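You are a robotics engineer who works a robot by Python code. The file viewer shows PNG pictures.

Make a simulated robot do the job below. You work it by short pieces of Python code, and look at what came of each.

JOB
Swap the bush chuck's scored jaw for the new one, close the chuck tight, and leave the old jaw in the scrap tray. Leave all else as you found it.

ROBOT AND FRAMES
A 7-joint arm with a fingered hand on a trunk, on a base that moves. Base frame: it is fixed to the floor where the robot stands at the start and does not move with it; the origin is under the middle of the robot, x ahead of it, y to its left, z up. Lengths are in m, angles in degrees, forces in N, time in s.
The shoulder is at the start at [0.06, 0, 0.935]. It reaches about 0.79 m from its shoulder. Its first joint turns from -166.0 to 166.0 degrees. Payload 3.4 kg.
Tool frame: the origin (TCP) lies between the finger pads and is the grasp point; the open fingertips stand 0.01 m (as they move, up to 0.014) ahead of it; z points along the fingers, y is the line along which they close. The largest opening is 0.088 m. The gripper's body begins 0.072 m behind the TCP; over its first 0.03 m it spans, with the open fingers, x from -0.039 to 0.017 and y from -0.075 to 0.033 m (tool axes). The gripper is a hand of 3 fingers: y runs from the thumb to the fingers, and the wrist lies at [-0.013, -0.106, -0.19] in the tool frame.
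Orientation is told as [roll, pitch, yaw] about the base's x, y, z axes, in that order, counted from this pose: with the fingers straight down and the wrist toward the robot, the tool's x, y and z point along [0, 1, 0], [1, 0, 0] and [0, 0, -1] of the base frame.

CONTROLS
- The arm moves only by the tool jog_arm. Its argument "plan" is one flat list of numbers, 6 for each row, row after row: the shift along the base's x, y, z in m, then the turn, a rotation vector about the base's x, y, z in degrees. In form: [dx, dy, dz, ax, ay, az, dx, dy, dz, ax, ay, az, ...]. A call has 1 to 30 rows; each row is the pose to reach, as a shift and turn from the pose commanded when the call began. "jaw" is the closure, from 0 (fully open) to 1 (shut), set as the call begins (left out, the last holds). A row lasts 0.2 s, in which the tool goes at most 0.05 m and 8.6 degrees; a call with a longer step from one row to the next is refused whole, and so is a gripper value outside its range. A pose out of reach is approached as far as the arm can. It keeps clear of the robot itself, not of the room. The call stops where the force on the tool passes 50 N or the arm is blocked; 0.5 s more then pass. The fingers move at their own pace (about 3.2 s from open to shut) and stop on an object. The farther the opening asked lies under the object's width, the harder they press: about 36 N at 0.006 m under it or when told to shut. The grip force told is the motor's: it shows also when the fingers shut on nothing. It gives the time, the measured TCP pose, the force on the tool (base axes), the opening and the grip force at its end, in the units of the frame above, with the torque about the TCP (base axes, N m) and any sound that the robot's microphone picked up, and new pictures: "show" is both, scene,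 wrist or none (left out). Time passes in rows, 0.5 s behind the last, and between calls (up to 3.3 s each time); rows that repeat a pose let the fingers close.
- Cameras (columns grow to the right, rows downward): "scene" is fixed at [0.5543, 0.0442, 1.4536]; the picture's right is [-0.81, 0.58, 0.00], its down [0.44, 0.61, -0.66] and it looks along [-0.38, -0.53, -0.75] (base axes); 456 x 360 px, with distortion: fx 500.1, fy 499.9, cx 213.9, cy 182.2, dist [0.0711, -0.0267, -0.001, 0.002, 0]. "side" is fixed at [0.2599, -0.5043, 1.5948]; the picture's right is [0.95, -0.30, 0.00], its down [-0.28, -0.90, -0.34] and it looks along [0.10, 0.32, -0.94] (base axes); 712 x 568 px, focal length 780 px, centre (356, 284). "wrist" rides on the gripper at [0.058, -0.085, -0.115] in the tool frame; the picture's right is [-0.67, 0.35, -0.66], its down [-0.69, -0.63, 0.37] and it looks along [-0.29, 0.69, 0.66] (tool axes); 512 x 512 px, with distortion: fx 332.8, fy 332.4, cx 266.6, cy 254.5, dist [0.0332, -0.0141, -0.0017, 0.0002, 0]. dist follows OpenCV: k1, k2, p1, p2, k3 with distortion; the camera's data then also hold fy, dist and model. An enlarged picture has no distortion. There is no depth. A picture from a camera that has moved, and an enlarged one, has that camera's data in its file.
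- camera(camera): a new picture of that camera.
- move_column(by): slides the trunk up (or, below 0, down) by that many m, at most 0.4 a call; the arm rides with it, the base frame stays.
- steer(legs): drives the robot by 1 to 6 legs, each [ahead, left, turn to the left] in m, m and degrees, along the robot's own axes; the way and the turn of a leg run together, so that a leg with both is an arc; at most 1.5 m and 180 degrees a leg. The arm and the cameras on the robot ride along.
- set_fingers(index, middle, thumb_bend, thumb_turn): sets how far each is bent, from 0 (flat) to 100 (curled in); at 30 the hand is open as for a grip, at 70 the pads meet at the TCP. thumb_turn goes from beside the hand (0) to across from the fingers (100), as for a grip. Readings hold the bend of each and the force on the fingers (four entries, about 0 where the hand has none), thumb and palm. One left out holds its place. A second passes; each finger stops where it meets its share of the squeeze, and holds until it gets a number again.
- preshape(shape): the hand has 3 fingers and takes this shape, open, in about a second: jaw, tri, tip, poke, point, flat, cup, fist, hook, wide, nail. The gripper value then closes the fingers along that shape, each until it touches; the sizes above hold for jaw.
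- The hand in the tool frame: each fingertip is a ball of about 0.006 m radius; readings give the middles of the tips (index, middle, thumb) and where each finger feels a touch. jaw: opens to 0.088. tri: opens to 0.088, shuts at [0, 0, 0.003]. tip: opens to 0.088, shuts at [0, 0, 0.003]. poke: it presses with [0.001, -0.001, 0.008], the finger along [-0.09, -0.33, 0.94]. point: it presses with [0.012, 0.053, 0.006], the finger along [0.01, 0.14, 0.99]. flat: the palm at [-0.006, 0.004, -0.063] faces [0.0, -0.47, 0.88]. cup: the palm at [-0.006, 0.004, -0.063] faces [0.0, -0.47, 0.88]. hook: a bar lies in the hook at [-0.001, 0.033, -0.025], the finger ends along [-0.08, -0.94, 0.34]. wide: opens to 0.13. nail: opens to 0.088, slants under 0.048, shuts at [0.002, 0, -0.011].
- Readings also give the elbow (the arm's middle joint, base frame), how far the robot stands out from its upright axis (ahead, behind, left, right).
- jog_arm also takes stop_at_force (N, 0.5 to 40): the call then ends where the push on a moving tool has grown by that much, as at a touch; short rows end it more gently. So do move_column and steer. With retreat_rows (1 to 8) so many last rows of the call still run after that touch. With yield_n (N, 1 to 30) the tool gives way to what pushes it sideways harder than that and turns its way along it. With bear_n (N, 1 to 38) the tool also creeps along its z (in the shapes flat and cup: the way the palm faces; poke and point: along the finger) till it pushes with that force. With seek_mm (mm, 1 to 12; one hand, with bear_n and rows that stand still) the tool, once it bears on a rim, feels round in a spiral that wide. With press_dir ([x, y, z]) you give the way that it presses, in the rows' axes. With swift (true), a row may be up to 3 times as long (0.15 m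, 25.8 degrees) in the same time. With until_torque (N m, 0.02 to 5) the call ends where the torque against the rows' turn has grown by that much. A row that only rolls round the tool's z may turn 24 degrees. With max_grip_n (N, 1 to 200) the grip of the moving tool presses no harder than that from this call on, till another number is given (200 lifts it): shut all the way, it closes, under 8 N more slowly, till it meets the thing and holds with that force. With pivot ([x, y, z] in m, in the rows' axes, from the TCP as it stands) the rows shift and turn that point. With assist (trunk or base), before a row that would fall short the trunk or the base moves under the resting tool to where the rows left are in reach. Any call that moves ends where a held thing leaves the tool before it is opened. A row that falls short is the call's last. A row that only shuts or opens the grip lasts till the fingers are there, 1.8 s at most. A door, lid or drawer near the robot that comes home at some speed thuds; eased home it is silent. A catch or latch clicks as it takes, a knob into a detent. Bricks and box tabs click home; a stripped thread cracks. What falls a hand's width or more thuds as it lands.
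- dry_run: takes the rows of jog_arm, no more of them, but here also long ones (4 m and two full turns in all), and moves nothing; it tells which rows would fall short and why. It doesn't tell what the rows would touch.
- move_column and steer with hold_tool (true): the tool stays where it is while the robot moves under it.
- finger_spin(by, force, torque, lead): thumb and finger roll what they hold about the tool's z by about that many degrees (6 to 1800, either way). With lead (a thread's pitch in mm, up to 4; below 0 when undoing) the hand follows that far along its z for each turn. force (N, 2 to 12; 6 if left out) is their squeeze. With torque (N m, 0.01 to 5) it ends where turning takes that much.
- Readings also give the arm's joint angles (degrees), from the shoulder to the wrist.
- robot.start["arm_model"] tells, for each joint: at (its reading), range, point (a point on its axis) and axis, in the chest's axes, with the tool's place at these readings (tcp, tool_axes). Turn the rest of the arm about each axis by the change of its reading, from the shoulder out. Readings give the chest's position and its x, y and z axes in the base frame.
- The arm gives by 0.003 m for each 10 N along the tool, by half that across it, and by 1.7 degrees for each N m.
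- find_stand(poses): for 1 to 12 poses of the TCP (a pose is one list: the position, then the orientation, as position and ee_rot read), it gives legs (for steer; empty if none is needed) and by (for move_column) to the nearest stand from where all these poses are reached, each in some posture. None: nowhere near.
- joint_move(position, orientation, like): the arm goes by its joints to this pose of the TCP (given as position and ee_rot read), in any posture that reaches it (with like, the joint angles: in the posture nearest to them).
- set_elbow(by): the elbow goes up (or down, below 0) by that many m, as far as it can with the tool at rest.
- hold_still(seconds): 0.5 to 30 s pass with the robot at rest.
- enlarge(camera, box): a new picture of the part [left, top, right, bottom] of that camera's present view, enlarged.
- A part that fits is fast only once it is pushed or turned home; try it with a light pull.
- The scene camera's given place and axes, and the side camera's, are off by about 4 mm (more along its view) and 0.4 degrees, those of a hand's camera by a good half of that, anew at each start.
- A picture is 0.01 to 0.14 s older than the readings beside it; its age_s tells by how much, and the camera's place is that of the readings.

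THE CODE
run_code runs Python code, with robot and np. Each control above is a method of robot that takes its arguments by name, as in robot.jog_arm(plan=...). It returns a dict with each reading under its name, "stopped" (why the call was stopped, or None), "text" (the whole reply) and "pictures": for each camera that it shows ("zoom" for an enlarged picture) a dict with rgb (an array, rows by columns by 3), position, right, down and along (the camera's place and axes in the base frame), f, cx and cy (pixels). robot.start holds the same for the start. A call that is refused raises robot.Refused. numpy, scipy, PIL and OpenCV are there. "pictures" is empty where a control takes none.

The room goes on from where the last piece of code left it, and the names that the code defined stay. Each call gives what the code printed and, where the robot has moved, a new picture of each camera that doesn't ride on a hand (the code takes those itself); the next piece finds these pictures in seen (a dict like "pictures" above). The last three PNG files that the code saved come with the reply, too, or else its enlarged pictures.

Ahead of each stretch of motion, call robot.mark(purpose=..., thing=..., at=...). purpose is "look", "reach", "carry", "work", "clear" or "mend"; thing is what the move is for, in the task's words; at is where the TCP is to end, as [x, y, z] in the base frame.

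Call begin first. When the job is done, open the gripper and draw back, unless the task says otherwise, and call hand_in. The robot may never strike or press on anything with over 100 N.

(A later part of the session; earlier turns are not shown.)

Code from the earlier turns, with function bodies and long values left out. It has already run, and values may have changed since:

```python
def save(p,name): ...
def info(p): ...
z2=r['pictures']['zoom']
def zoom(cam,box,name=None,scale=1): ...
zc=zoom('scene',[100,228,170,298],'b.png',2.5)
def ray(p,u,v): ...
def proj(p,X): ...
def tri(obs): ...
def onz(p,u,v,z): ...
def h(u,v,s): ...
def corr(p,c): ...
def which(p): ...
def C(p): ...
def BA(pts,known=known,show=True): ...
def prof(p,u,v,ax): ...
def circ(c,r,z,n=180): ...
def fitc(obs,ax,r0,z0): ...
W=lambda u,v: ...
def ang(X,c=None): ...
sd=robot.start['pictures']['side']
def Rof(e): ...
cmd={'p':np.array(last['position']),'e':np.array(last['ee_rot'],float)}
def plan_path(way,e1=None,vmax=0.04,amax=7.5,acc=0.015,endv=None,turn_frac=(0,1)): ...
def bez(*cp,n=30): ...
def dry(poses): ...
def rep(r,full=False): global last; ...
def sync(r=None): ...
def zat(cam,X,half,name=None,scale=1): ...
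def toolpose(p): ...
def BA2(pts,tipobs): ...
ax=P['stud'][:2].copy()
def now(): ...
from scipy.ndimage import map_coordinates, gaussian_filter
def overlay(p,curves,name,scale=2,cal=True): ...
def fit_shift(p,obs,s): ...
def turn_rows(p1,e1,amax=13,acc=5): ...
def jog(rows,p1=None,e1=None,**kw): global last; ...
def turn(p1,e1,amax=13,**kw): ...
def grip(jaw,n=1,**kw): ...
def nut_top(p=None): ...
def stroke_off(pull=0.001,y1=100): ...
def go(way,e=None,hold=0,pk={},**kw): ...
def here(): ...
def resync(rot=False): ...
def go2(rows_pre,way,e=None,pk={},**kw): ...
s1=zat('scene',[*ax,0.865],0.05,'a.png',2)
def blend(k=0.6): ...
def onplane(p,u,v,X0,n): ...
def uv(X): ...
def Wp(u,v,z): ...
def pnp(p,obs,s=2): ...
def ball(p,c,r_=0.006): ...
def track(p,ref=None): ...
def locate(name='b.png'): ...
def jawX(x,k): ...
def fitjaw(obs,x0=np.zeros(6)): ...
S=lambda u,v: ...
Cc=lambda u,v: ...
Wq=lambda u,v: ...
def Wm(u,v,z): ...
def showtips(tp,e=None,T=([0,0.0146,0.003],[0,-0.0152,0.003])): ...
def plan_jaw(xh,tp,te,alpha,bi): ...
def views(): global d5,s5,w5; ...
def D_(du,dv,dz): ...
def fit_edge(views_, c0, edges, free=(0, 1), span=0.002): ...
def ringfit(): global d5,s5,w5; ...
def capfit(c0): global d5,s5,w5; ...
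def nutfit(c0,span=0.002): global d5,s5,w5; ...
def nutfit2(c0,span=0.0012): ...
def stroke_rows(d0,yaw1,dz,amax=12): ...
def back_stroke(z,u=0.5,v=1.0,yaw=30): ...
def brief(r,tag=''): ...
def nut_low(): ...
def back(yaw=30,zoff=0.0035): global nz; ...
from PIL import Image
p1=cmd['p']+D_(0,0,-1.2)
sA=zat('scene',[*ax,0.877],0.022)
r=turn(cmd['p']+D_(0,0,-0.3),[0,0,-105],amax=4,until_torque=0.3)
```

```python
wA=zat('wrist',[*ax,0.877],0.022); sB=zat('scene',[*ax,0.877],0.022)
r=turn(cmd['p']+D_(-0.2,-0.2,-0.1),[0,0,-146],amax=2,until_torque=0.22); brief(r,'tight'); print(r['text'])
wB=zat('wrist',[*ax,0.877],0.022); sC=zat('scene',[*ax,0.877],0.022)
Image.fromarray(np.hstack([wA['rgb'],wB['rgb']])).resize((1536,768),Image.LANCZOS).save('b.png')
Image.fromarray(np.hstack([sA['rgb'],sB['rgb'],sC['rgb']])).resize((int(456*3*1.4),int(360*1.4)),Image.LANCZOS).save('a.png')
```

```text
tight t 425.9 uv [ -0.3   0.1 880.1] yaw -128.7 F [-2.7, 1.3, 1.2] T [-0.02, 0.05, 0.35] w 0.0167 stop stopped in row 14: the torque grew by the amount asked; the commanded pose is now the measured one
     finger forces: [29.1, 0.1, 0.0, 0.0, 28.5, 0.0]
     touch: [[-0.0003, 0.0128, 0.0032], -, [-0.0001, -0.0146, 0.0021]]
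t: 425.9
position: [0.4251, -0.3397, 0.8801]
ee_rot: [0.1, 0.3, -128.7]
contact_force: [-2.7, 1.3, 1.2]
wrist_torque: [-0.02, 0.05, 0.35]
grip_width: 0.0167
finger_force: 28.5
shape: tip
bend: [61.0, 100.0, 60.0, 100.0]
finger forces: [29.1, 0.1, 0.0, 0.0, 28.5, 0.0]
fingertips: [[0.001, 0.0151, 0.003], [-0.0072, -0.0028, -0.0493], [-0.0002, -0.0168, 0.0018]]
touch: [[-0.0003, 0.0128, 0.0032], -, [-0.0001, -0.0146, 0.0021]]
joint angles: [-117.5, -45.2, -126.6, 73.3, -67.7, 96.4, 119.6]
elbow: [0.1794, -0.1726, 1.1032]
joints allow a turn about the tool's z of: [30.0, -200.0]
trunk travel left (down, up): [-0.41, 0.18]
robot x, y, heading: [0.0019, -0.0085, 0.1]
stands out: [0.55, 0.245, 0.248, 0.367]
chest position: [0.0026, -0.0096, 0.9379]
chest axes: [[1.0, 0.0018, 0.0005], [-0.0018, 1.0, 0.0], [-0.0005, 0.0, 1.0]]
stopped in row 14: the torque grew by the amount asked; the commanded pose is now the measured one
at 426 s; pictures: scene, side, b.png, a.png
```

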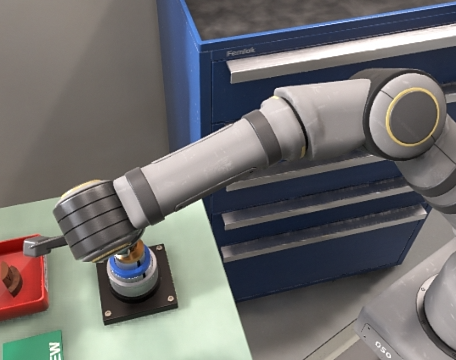

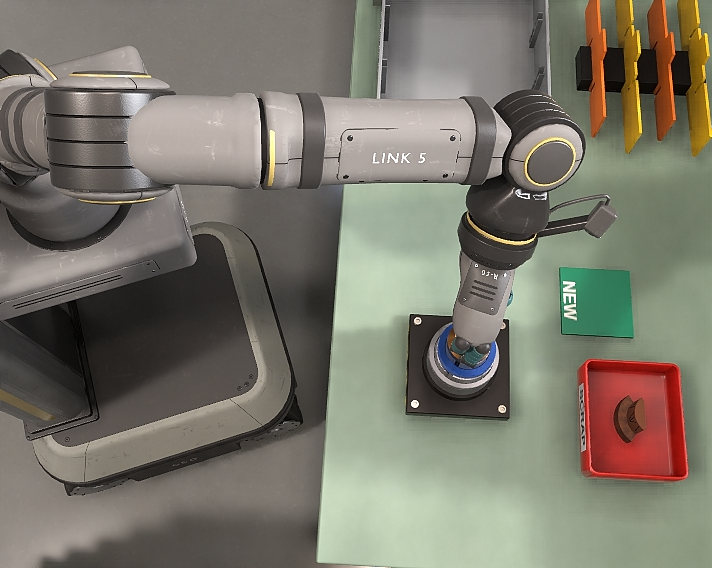

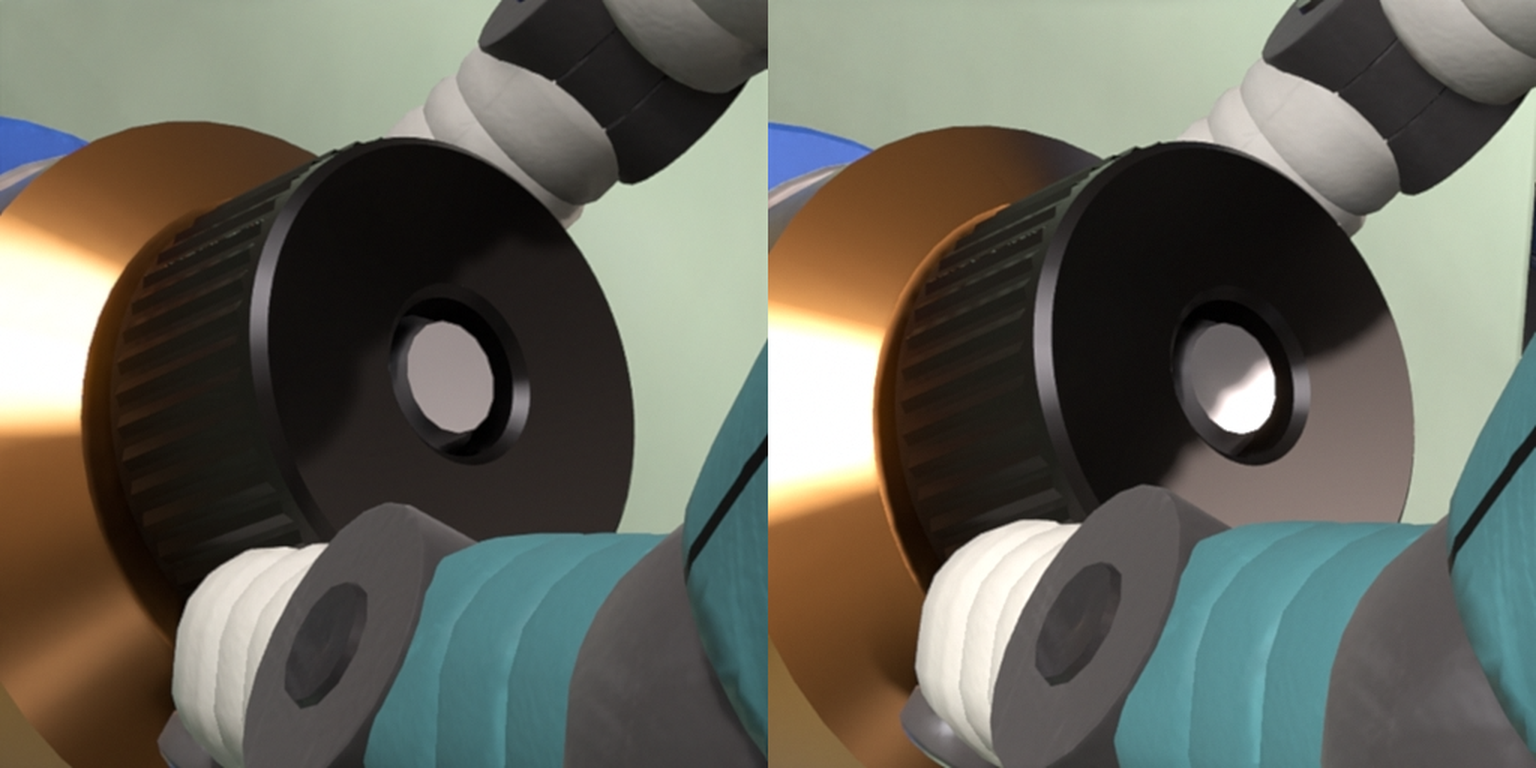

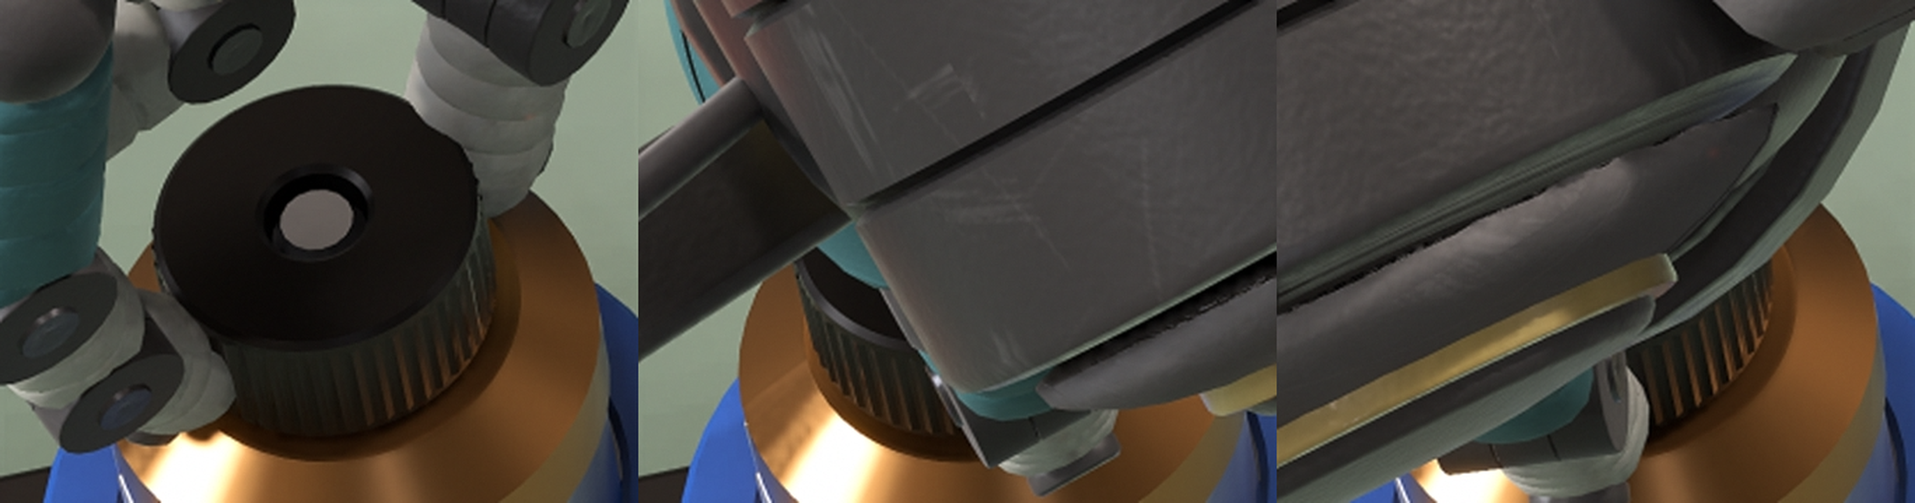

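```python
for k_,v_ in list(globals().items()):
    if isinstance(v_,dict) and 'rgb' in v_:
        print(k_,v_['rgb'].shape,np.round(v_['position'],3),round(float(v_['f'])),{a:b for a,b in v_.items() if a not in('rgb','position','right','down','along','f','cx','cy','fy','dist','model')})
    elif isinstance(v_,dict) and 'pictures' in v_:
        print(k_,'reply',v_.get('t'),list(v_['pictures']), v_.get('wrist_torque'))
import os,glob
print(sorted([(round(os.path.getmtime(f)),f) for f in glob.glob('*.png')]))
```

```text
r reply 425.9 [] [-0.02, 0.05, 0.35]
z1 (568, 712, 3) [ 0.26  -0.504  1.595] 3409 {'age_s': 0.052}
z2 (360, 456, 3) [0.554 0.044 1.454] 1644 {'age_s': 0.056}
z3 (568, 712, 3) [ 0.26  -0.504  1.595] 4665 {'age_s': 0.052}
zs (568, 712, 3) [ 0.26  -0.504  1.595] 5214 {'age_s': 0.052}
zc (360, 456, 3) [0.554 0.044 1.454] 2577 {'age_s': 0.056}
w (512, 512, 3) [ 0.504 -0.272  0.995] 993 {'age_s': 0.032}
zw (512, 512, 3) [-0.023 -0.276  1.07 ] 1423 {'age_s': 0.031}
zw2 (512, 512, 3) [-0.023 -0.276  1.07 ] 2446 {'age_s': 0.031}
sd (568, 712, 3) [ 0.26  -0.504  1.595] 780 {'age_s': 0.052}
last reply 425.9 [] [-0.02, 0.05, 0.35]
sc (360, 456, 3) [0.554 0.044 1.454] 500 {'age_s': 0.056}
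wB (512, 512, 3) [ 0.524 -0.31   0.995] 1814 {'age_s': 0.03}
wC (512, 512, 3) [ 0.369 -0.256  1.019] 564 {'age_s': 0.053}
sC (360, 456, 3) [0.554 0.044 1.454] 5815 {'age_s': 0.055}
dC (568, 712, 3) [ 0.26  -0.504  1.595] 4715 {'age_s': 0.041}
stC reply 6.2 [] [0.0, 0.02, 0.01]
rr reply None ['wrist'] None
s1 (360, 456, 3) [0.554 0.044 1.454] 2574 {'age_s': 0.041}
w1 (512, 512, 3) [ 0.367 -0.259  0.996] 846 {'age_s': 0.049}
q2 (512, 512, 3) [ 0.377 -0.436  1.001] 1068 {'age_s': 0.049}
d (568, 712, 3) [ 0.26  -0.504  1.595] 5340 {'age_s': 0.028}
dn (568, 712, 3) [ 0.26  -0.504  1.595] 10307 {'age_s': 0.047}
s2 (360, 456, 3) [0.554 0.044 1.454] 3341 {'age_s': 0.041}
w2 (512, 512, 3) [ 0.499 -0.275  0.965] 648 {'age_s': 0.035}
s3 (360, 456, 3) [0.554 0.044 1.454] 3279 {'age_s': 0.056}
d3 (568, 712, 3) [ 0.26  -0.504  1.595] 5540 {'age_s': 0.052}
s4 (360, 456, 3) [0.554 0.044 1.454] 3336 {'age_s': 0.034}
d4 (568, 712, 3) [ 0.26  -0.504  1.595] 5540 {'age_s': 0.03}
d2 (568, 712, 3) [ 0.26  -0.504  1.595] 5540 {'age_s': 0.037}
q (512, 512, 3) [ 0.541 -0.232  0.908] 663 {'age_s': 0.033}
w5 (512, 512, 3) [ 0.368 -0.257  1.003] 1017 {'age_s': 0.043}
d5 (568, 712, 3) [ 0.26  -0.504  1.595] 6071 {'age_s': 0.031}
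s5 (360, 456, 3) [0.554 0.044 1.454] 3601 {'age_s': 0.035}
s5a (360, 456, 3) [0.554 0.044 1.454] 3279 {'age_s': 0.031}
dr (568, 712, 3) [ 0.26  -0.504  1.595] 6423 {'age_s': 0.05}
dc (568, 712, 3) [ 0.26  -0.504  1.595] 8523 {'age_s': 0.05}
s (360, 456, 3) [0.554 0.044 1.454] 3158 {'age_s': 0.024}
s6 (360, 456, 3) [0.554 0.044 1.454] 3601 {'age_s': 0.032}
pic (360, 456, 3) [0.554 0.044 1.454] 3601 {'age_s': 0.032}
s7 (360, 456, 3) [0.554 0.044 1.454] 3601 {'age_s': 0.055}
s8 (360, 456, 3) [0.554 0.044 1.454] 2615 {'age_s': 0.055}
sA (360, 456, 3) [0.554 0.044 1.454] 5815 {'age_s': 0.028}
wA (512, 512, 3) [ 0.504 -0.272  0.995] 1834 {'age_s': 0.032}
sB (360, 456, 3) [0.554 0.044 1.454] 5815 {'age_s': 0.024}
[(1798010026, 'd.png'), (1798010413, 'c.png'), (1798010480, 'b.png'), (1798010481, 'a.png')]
at 426 s; pictures: none, as the robot has not moved
```

```python
print(nut_top(zc),nut_top(z2),nut_top(s1),nut_top(sA))
def rewarp(src,dst):
    H,W_=dst['rgb'].shape[:2]; u,v=np.meshgrid(np.arange(W_),np.arange(H))
    D=(np.outer((u.ravel()-dst['cx'])/dst['f'],dst['right'])+np.outer((v.ravel()-dst['cy'])/dst['f'],dst['down'])+np.array(dst['along']))
    z=D@np.array(src['along']); uu=src['cx']+src['f']*(D@np.array(src['right']))/z; vv=src['cy']+src['f']*(D@np.array(src['down']))/z
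    import cv2
    return cv2.remap(np.ascontiguousarray(src['rgb']),uu.reshape(H,W_).astype(np.float32),vv.reshape(H,W_).astype(np.float32),cv2.INTER_CUBIC)
Image.fromarray(np.hstack([rewarp(zc,sA),sA['rgb'],sC['rgb']])).resize((int(456*3*1.4),int(360*1.4)),Image.LANCZOS).save('a.png')
```

```text
(np.float64(0.8829999999999997), 96) (np.float64(0.8830499999999997), 70) (np.float64(0.8803), 5) (np.float64(0.8830999999999997), 128)
at 426 s; pictures: a.png
```

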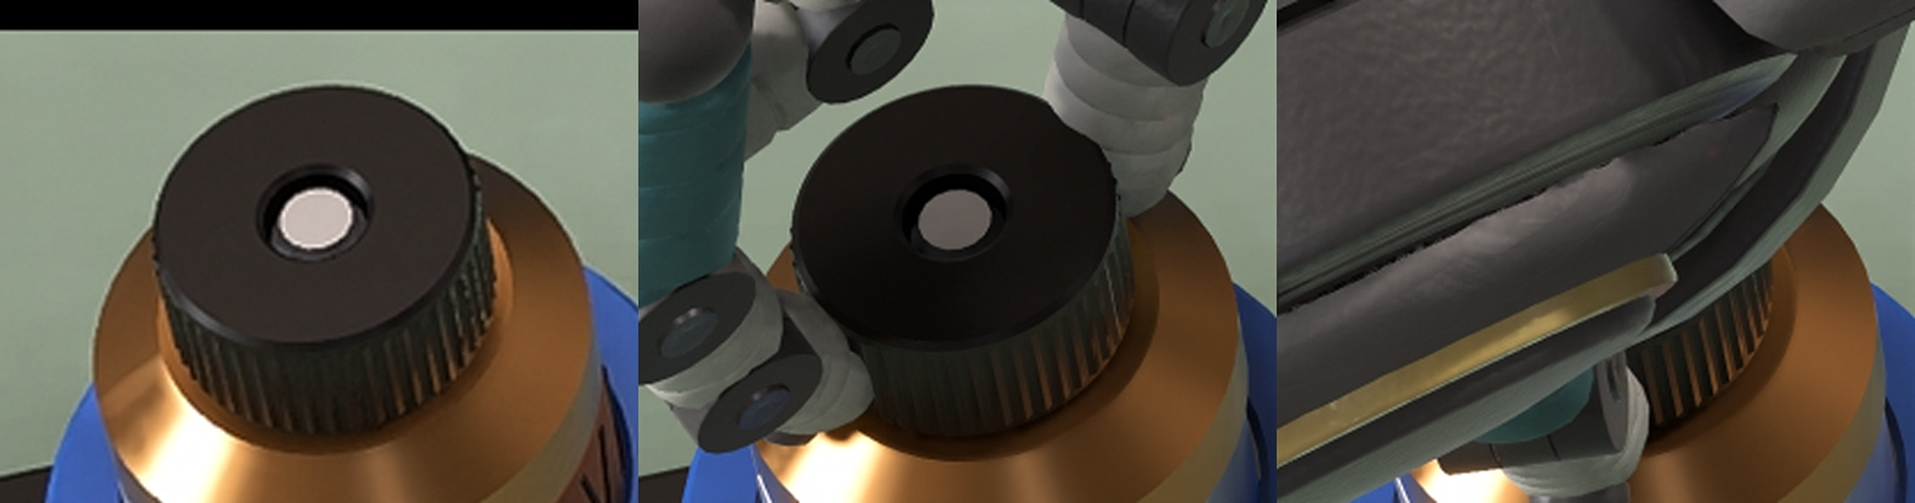

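```python
cmd['e']=np.array([0,0,cmd['e'][2]])
r=turn(cmd['p'],[0,0,-147],amax=2,until_torque=0.15); brief(r,'tight'); print(r['text'])
wD=zat('wrist',[*ax,0.877],0.022)
Image.fromarray(np.hstack([wB['rgb'],wD['rgb']])).resize((1536,768),Image.LANCZOS).save('b.png')
s=zat('scene',[*ax,0.86],0.05,'a.png',2)
```

```text
tight t 427.9 uv [ -2.1 -10.4 880.4] yaw -137.1 F [-2.7, -11.3, -0.8] T [0.04, -0.01, -0.04] w 0.0158 stop stopped in row 4: the held thing left the tool; the commanded pose is now the measured one
     finger forces: [7.7, 0.0, 0.0, 0.0, 10.4, 0.0]
     touch: [[0.0051, 0.0047, -0.0004], -, [0.0073, 0.0022, -0.005]]
t: 427.9
position: [0.4197, -0.3489, 0.8804]
ee_rot: [0.3, -0.2, -137.1]
contact_force: [-2.7, -11.3, -0.8]
wrist_torque: [0.04, -0.01, -0.04]
grip_width: 0.0158
finger_force: 2.6
shape: tip
bend: [71.0, 100.0, 81.0, 100.0]
finger forces: [7.7, 0.0, 0.0, 0.0, 10.4, 0.0]
fingertips: [[0.0043, 0.0044, 0.0019], [-0.0069, -0.0005, -0.0508], [0.0118, 0.0068, -0.0058]]
touch: [[0.0051, 0.0047, -0.0004], -, [0.0073, 0.0022, -0.005]]
joint angles: [-119.8, -48.1, -128.7, 67.4, -67.0, 101.1, 123.8]
elbow: [0.1922, -0.175, 1.0945]
joints allow a turn about the tool's z of: [20.0, -210.0]
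trunk travel left (down, up): [-0.41, 0.18]
robot x, y, heading: [0.002, -0.0083, 0.1]
stands out: [0.549, 0.245, 0.248, 0.376]
chest position: [0.0024, -0.0101, 0.9379]
chest axes: [[1.0, 0.0024, 0.0007], [-0.0024, 1.0, 0.0008], [-0.0007, -0.0008, 1.0]]
stopped in row 4: the held thing left the tool; the commanded pose is now the measured one
at 428 s; pictures: scene, side, b.png, a.png
```

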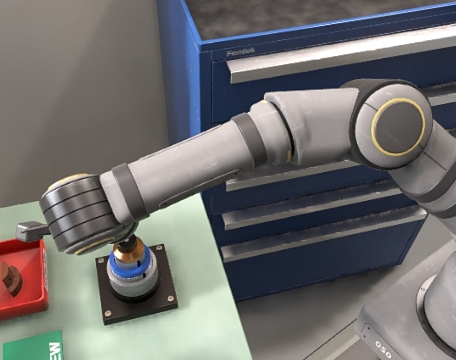

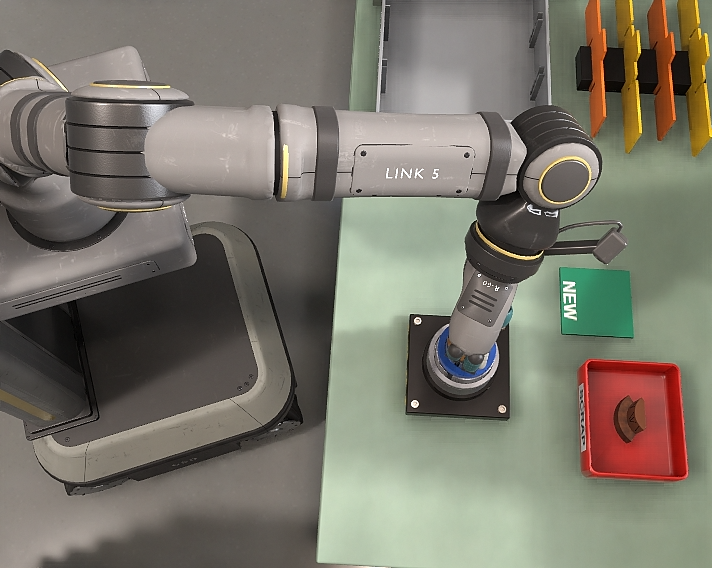

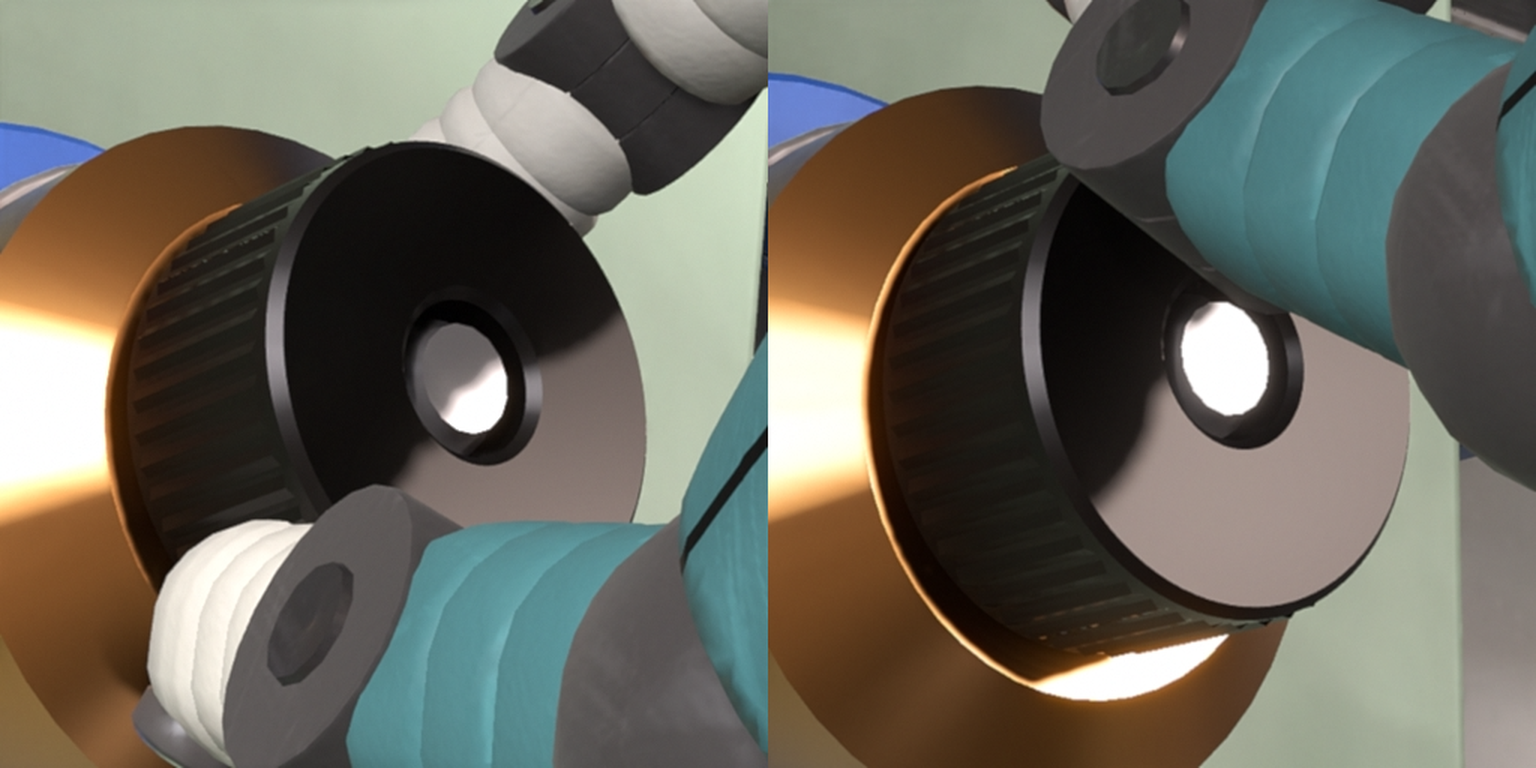

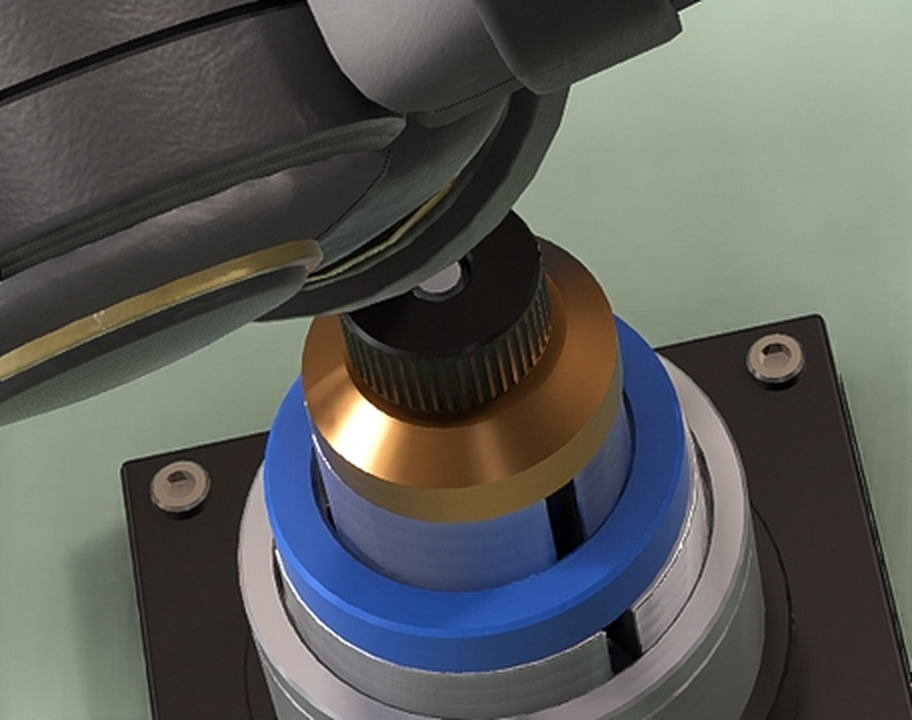

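```python
sync(); cmd['e']=np.array([0,0,cmd['e'][2]])
p0=cmd['p'].copy(); p1=p0+[-0.001,-0.006,0.028]
robot.mark(purpose='clear',thing='tightened chuck nut',at=[float(x) for x in p1])
rows=[[-0.0004,-0.002,0.0005,0,0,0],[-0.0008,-0.0045,0.003,0,0,0],[-0.001,-0.006,0.010,0,0,0],[-0.001,-0.006,0.020,0,0,0],[-0.001,-0.006,0.028,0,0,0]]
r=jog(rows,p1,None); brief(r,'lift'); print(r['text'])
w=zat('wrist',[*ax,0.87],0.05,'b.png',1.5); s=zat('scene',[*ax,0.86],0.05,'a.png',2)
```

```text
lift t 429.4 uv [ -0.5 -16.6 889.4] yaw -137.1 F [0.5, -5.2, 2.8] T [-0.02, -0.01, -0.04] w 0.0085 stop stopped in row 4: the held thing left the tool; the commanded pose is now the measured one
     finger forces: [0.0, 0.0, 0.1, 0.1, 5.3, 0.1]
     touch: [-, -, [0.0009, -0.0059, 0.005]]
t: 429.4
position: [0.419, -0.3552, 0.8894]
ee_rot: [0.4, -0.1, -137.1]
contact_force: [0.5, -5.2, 2.8]
wrist_torque: [-0.02, -0.01, -0.04]
grip_width: 0.0085
finger_force: 0.0
shape: tip
bend: [65.0, 93.0, 74.0, 100.0]
finger forces: [0.0, 0.0, 0.1, 0.1, 5.3, 0.1]
fingertips: [[0.0, 0.0118, 0.0031], [-0.0076, -0.0028, -0.0396], [0.0054, -0.0022, 0.0008]]
touch: [-, -, [0.0009, -0.0059, 0.005]]
joint angles: [-119.8, -48.0, -128.6, 65.2, -67.3, 101.9, 121.7]
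elbow: [0.19, -0.174, 1.0954]
joints allow a turn about the tool's z of: [20.0, -200.0]
trunk travel left (down, up): [-0.41, 0.18]
robot x, y, heading: [0.002, -0.0085, 0.1]
stands out: [0.548, 0.245, 0.248, 0.382]
chest position: [0.0029, -0.0102, 0.938]
chest axes: [[1.0, 0.0019, 0.0002], [-0.0019, 1.0, 0.0006], [-0.0002, -0.0006, 1.0]]
stopped in row 4: the held thing left the tool; the commanded pose is now the measured one
at 430 s; pictures: scene, side, b.png, a.png
```

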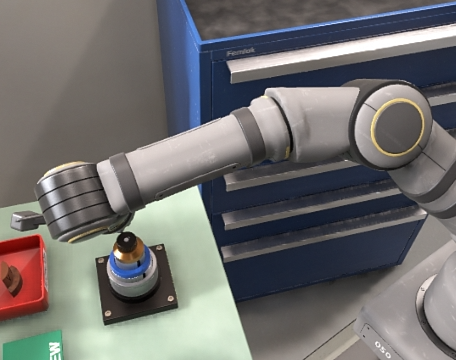

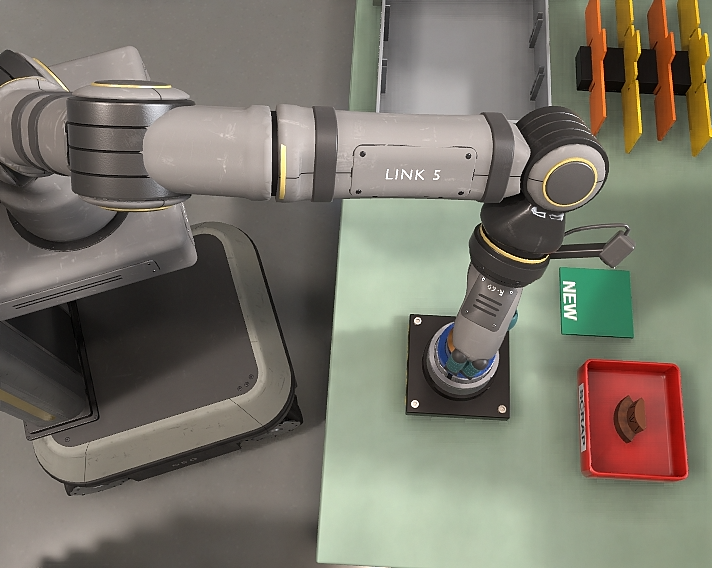

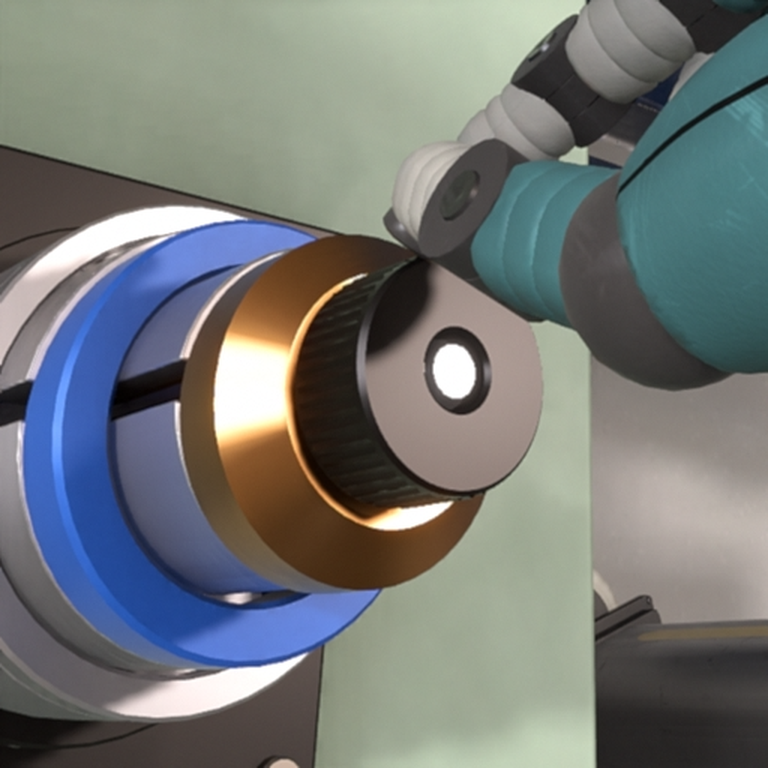

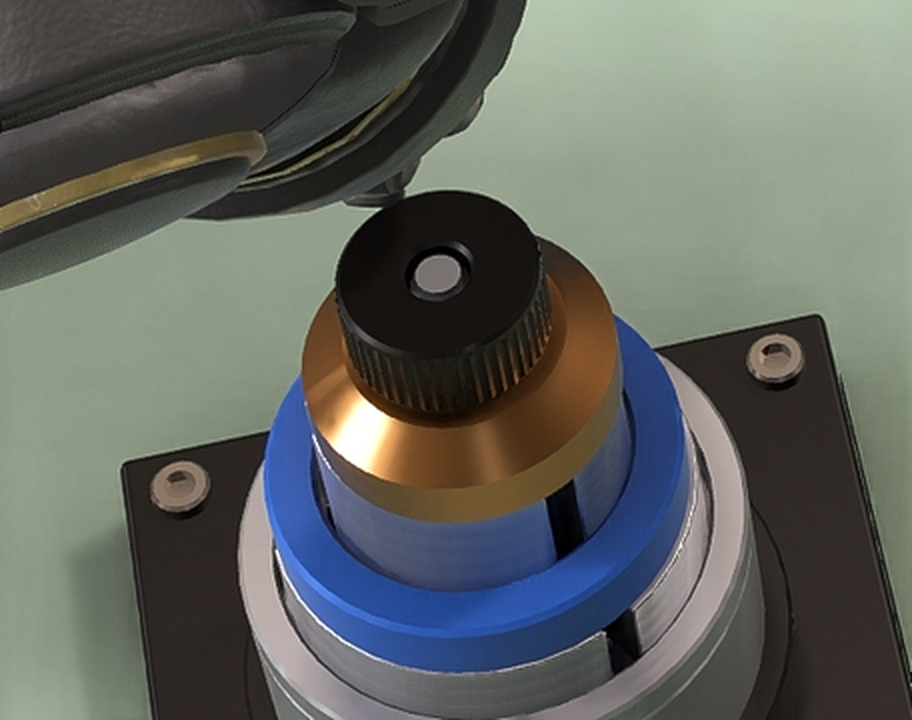

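```python
for i in range(3):
    sE=zat('scene',[*ax,0.877],0.022); print(nut_top(sE),nut_top())
Image.fromarray(np.hstack([rewarp(zc,sA),sA['rgb'],sE['rgb']])).resize((int(456*3*1.4),int(360*1.4)),Image.LANCZOS).save('a.png')
```

```text
(np.float64(0.8826999999999997), 115) (np.float64(0.8827499999999997), 100)
(np.float64(0.8826999999999997), 114) (np.float64(0.8827499999999997), 100)
(np.float64(0.8826999999999997), 114) (np.float64(0.8827499999999997), 100)
at 430 s; pictures: a.png
```

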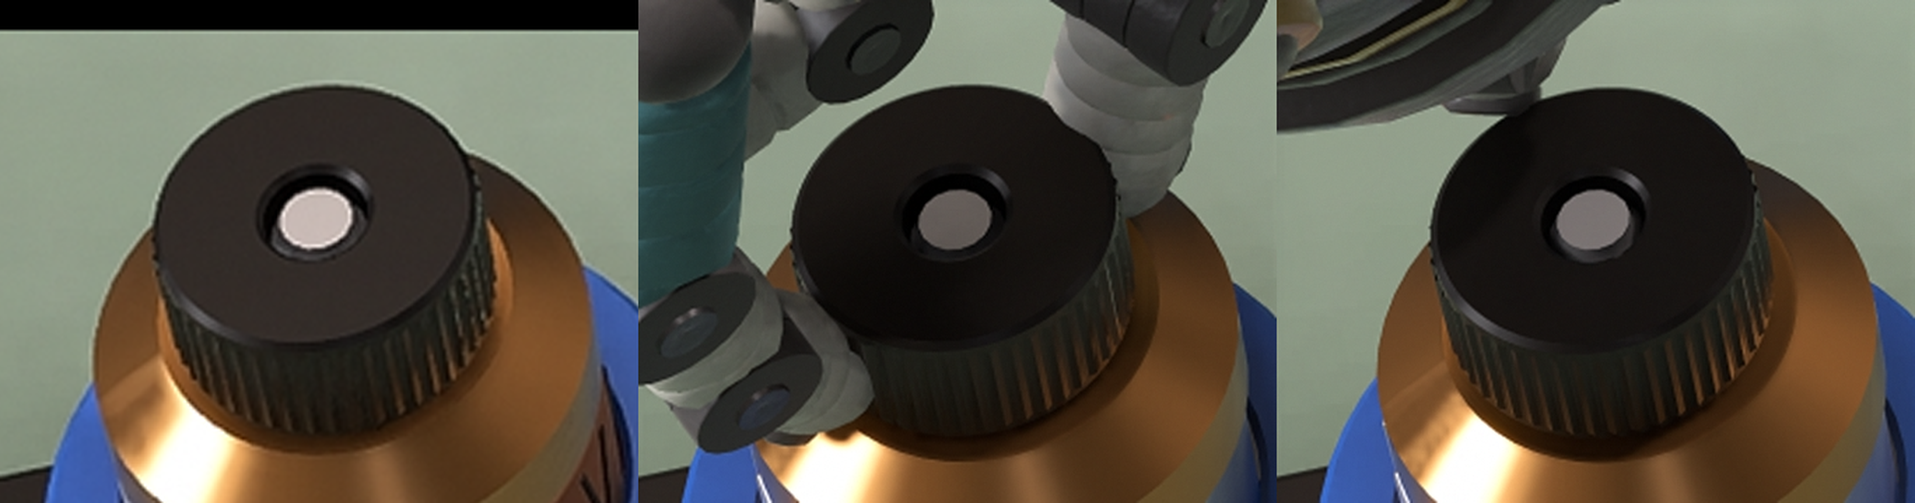

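```python
sync(); cmd['e']=np.array([0,0,cmd['e'][2]])
p0=cmd['p'].copy(); pend=np.array([0.35,-0.27,1.01])
robot.mark(purpose='clear',thing='closed bush chuck',at=[float(x) for x in pend])
r=jog([[0,-0.001,0.006,0,0,0],[0,-0.001,0.018,0,0,0],[0,0,0.032,0,0,0]],p0+[0,0,0.032],None); brief(r,'lift')
p=cmd['p']
r=go(bez(p,p+[0,0,0.06],pend),[0,0,-75],jaw=0.0,max_grip_n=200)
print(nut_top())
s=zat('scene',[*ax,0.84],0.07,'a.png',2.5); d=zat('side',[*ax,0.84],0.07,'b.png',1.5); d2=zoom('side',[520,240,712,500],'c.png',1.5)
```

```text
lift t 431.0 uv [ -3.2 -15.2 920.7] yaw -136.9 F [-0.3, -0.5, 0.2] T [0.04, 0.01, 0.02] w 0.0014 stop None
     finger forces: [0.0, 0.0, 0.0, 0.0, 0.0, 0.0]
t: 434.5 | position: [0.3504, -0.27, 1.0087] | ee_rot: [0.3, -0.3, -75.0] | contact_force: [0.0, -0.4, -0.5] | wrist_torque: [0.01, 0.02, -0.02] | grip_width: 0.0828 | finger_force: 0.1 | bend: [30.0, 93.0, 34.0, 97.0] | finger forces: [0.1, 0.1, 0.0, 0.0, 0.1, 0.0] | fingertips: [[0.0002, 0.0489, 0.0021], [-0.0082, -0.0028, -0.0395], [0.0001, -0.0505, 0.0008]] | joints allow a turn about the tool's z of: [90.0, -150.0]
(np.float64(0.8828499999999997), 103)
at 435 s; pictures: scene, side, a.png, b.png, c.png
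```

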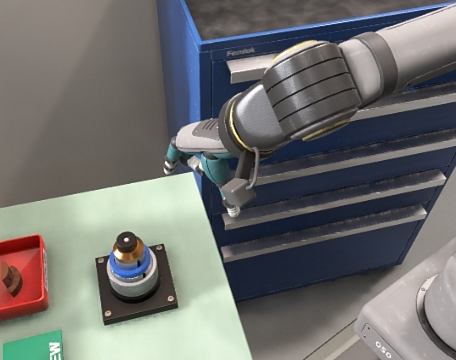

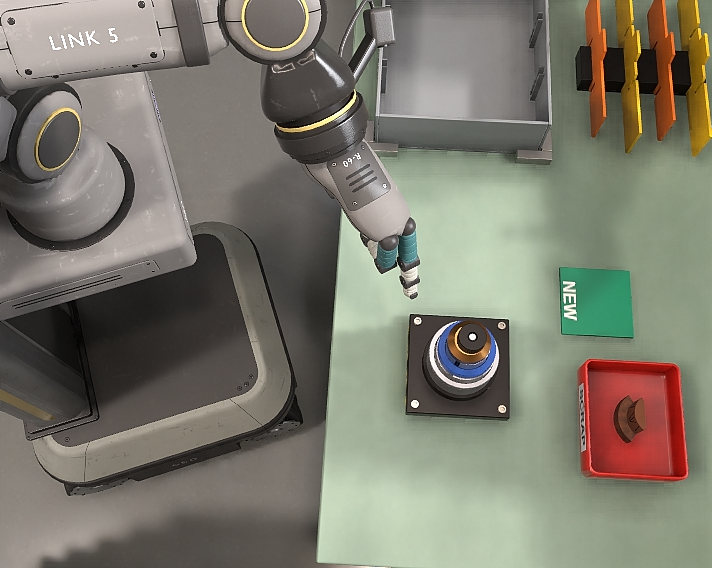

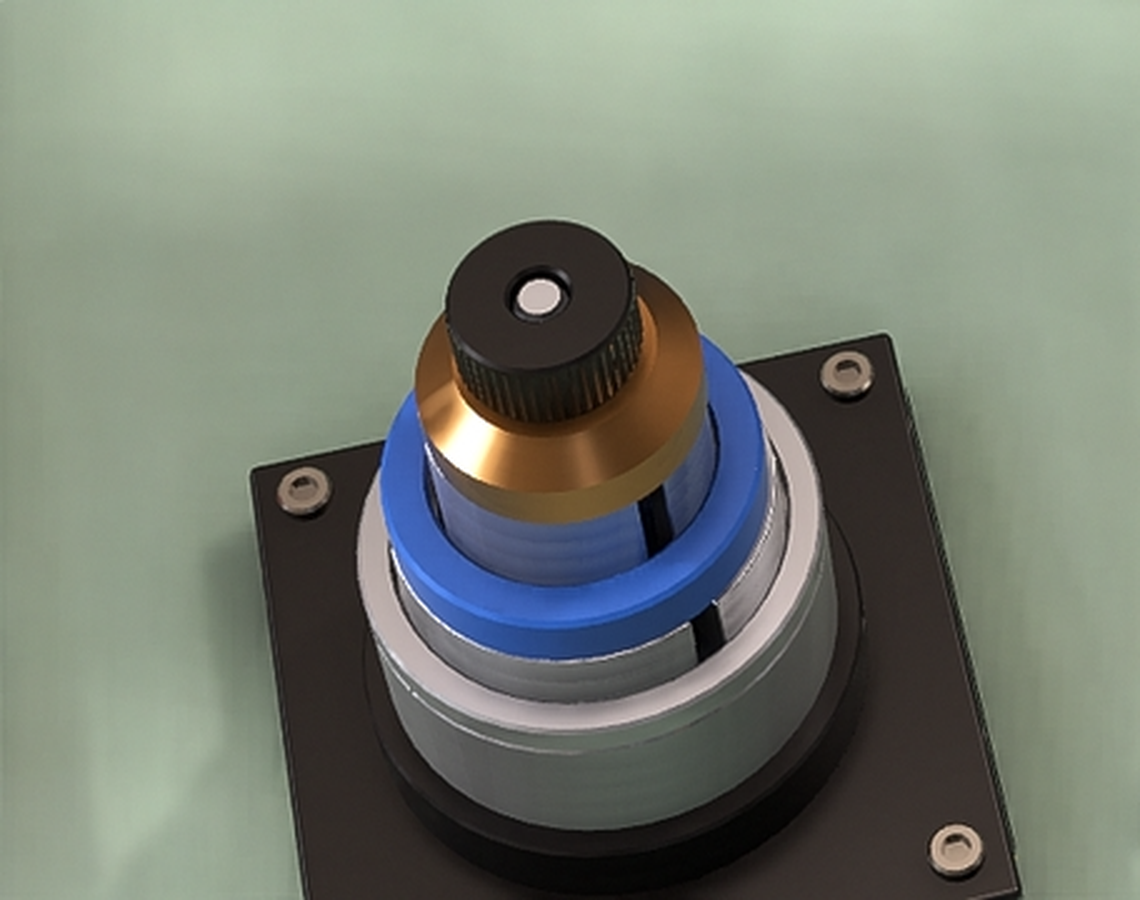

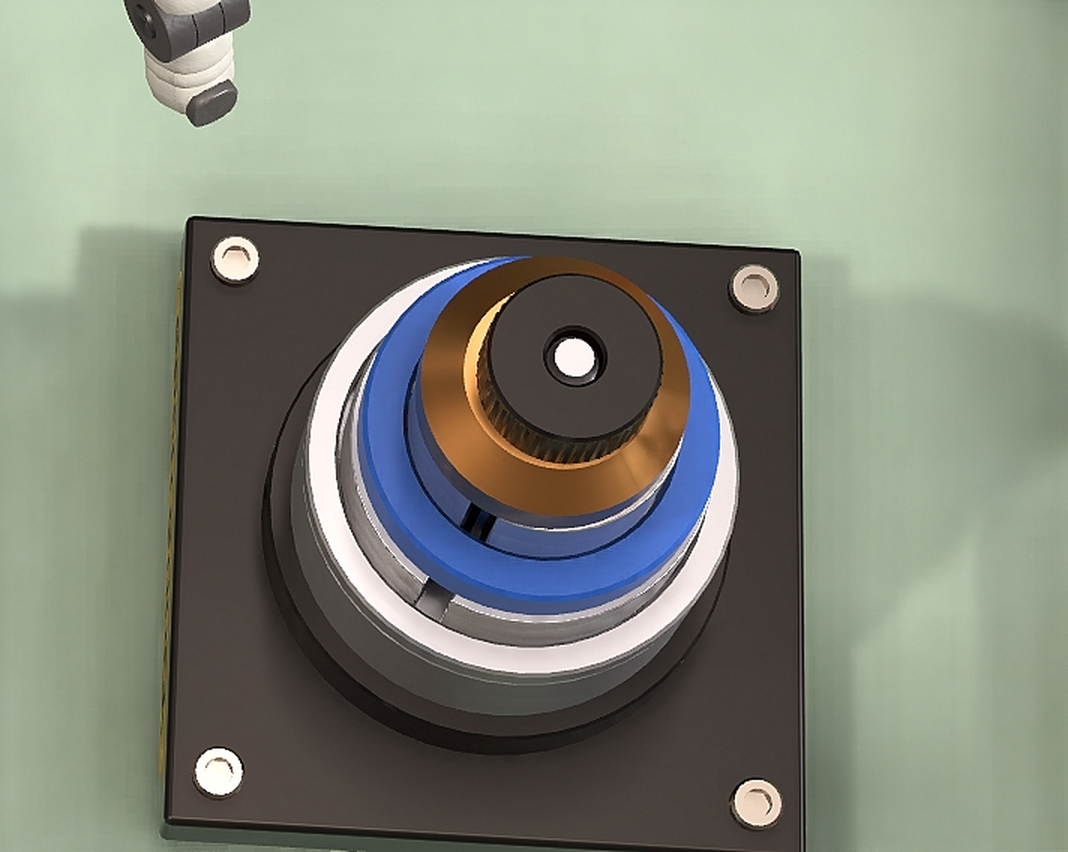

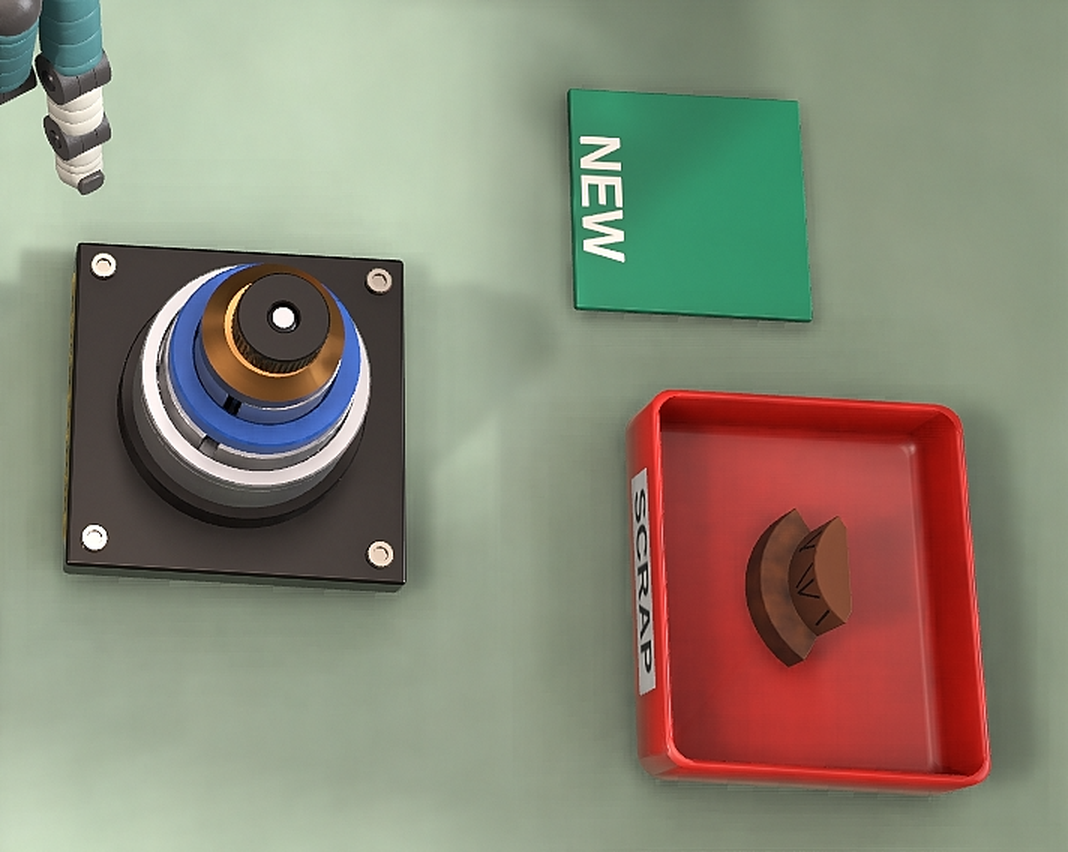

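```python
for i in range(2):
    sF=zat('scene',[*ax,0.877],0.022); print(nut_top(sF))
Image.fromarray(np.hstack([rewarp(zc,sA),sE['rgb'],sF['rgb']])).resize((int(456*3*1.4),int(360*1.4)),Image.LANCZOS).save('a.png')
# knurl strips
def strip(p):
    a=np.radians(np.linspace(0,150,1500)); zz=np.linspace(0.8815,0.8705,110)
    A,Zz=np.meshgrid(a,zz); X=np.stack([ax[0]+.0135*np.cos(A.ravel()),ax[1]+.0135*np.sin(A.ravel()),Zz.ravel()],1)
    u=proj(C(p),X); return np.stack([map_coordinates(p['rgb'][:,:,k].astype(float),[u[:,1],u[:,0]],order=1).reshape(A.shape) for k in range(3)],2)
Image.fromarray(np.clip(np.vstack([strip(x) for x in (sA,sB,sC,sE,sF)])*2.5,0,255).astype(np.uint8)).save('b.png')
a0=robot.start['pictures']['side']['rgb'] if 'side' in robot.start['pictures'] else sd['rgb']
Image.fromarray(np.hstack([a0,robot.camera(camera='side')['pictures']['side']['rgb']])).save('c.png')
```

```text
(np.float64(0.8827499999999997), 119)
(np.float64(0.8827499999999997), 119)
at 435 s; pictures: a.png, b.png, c.png
```

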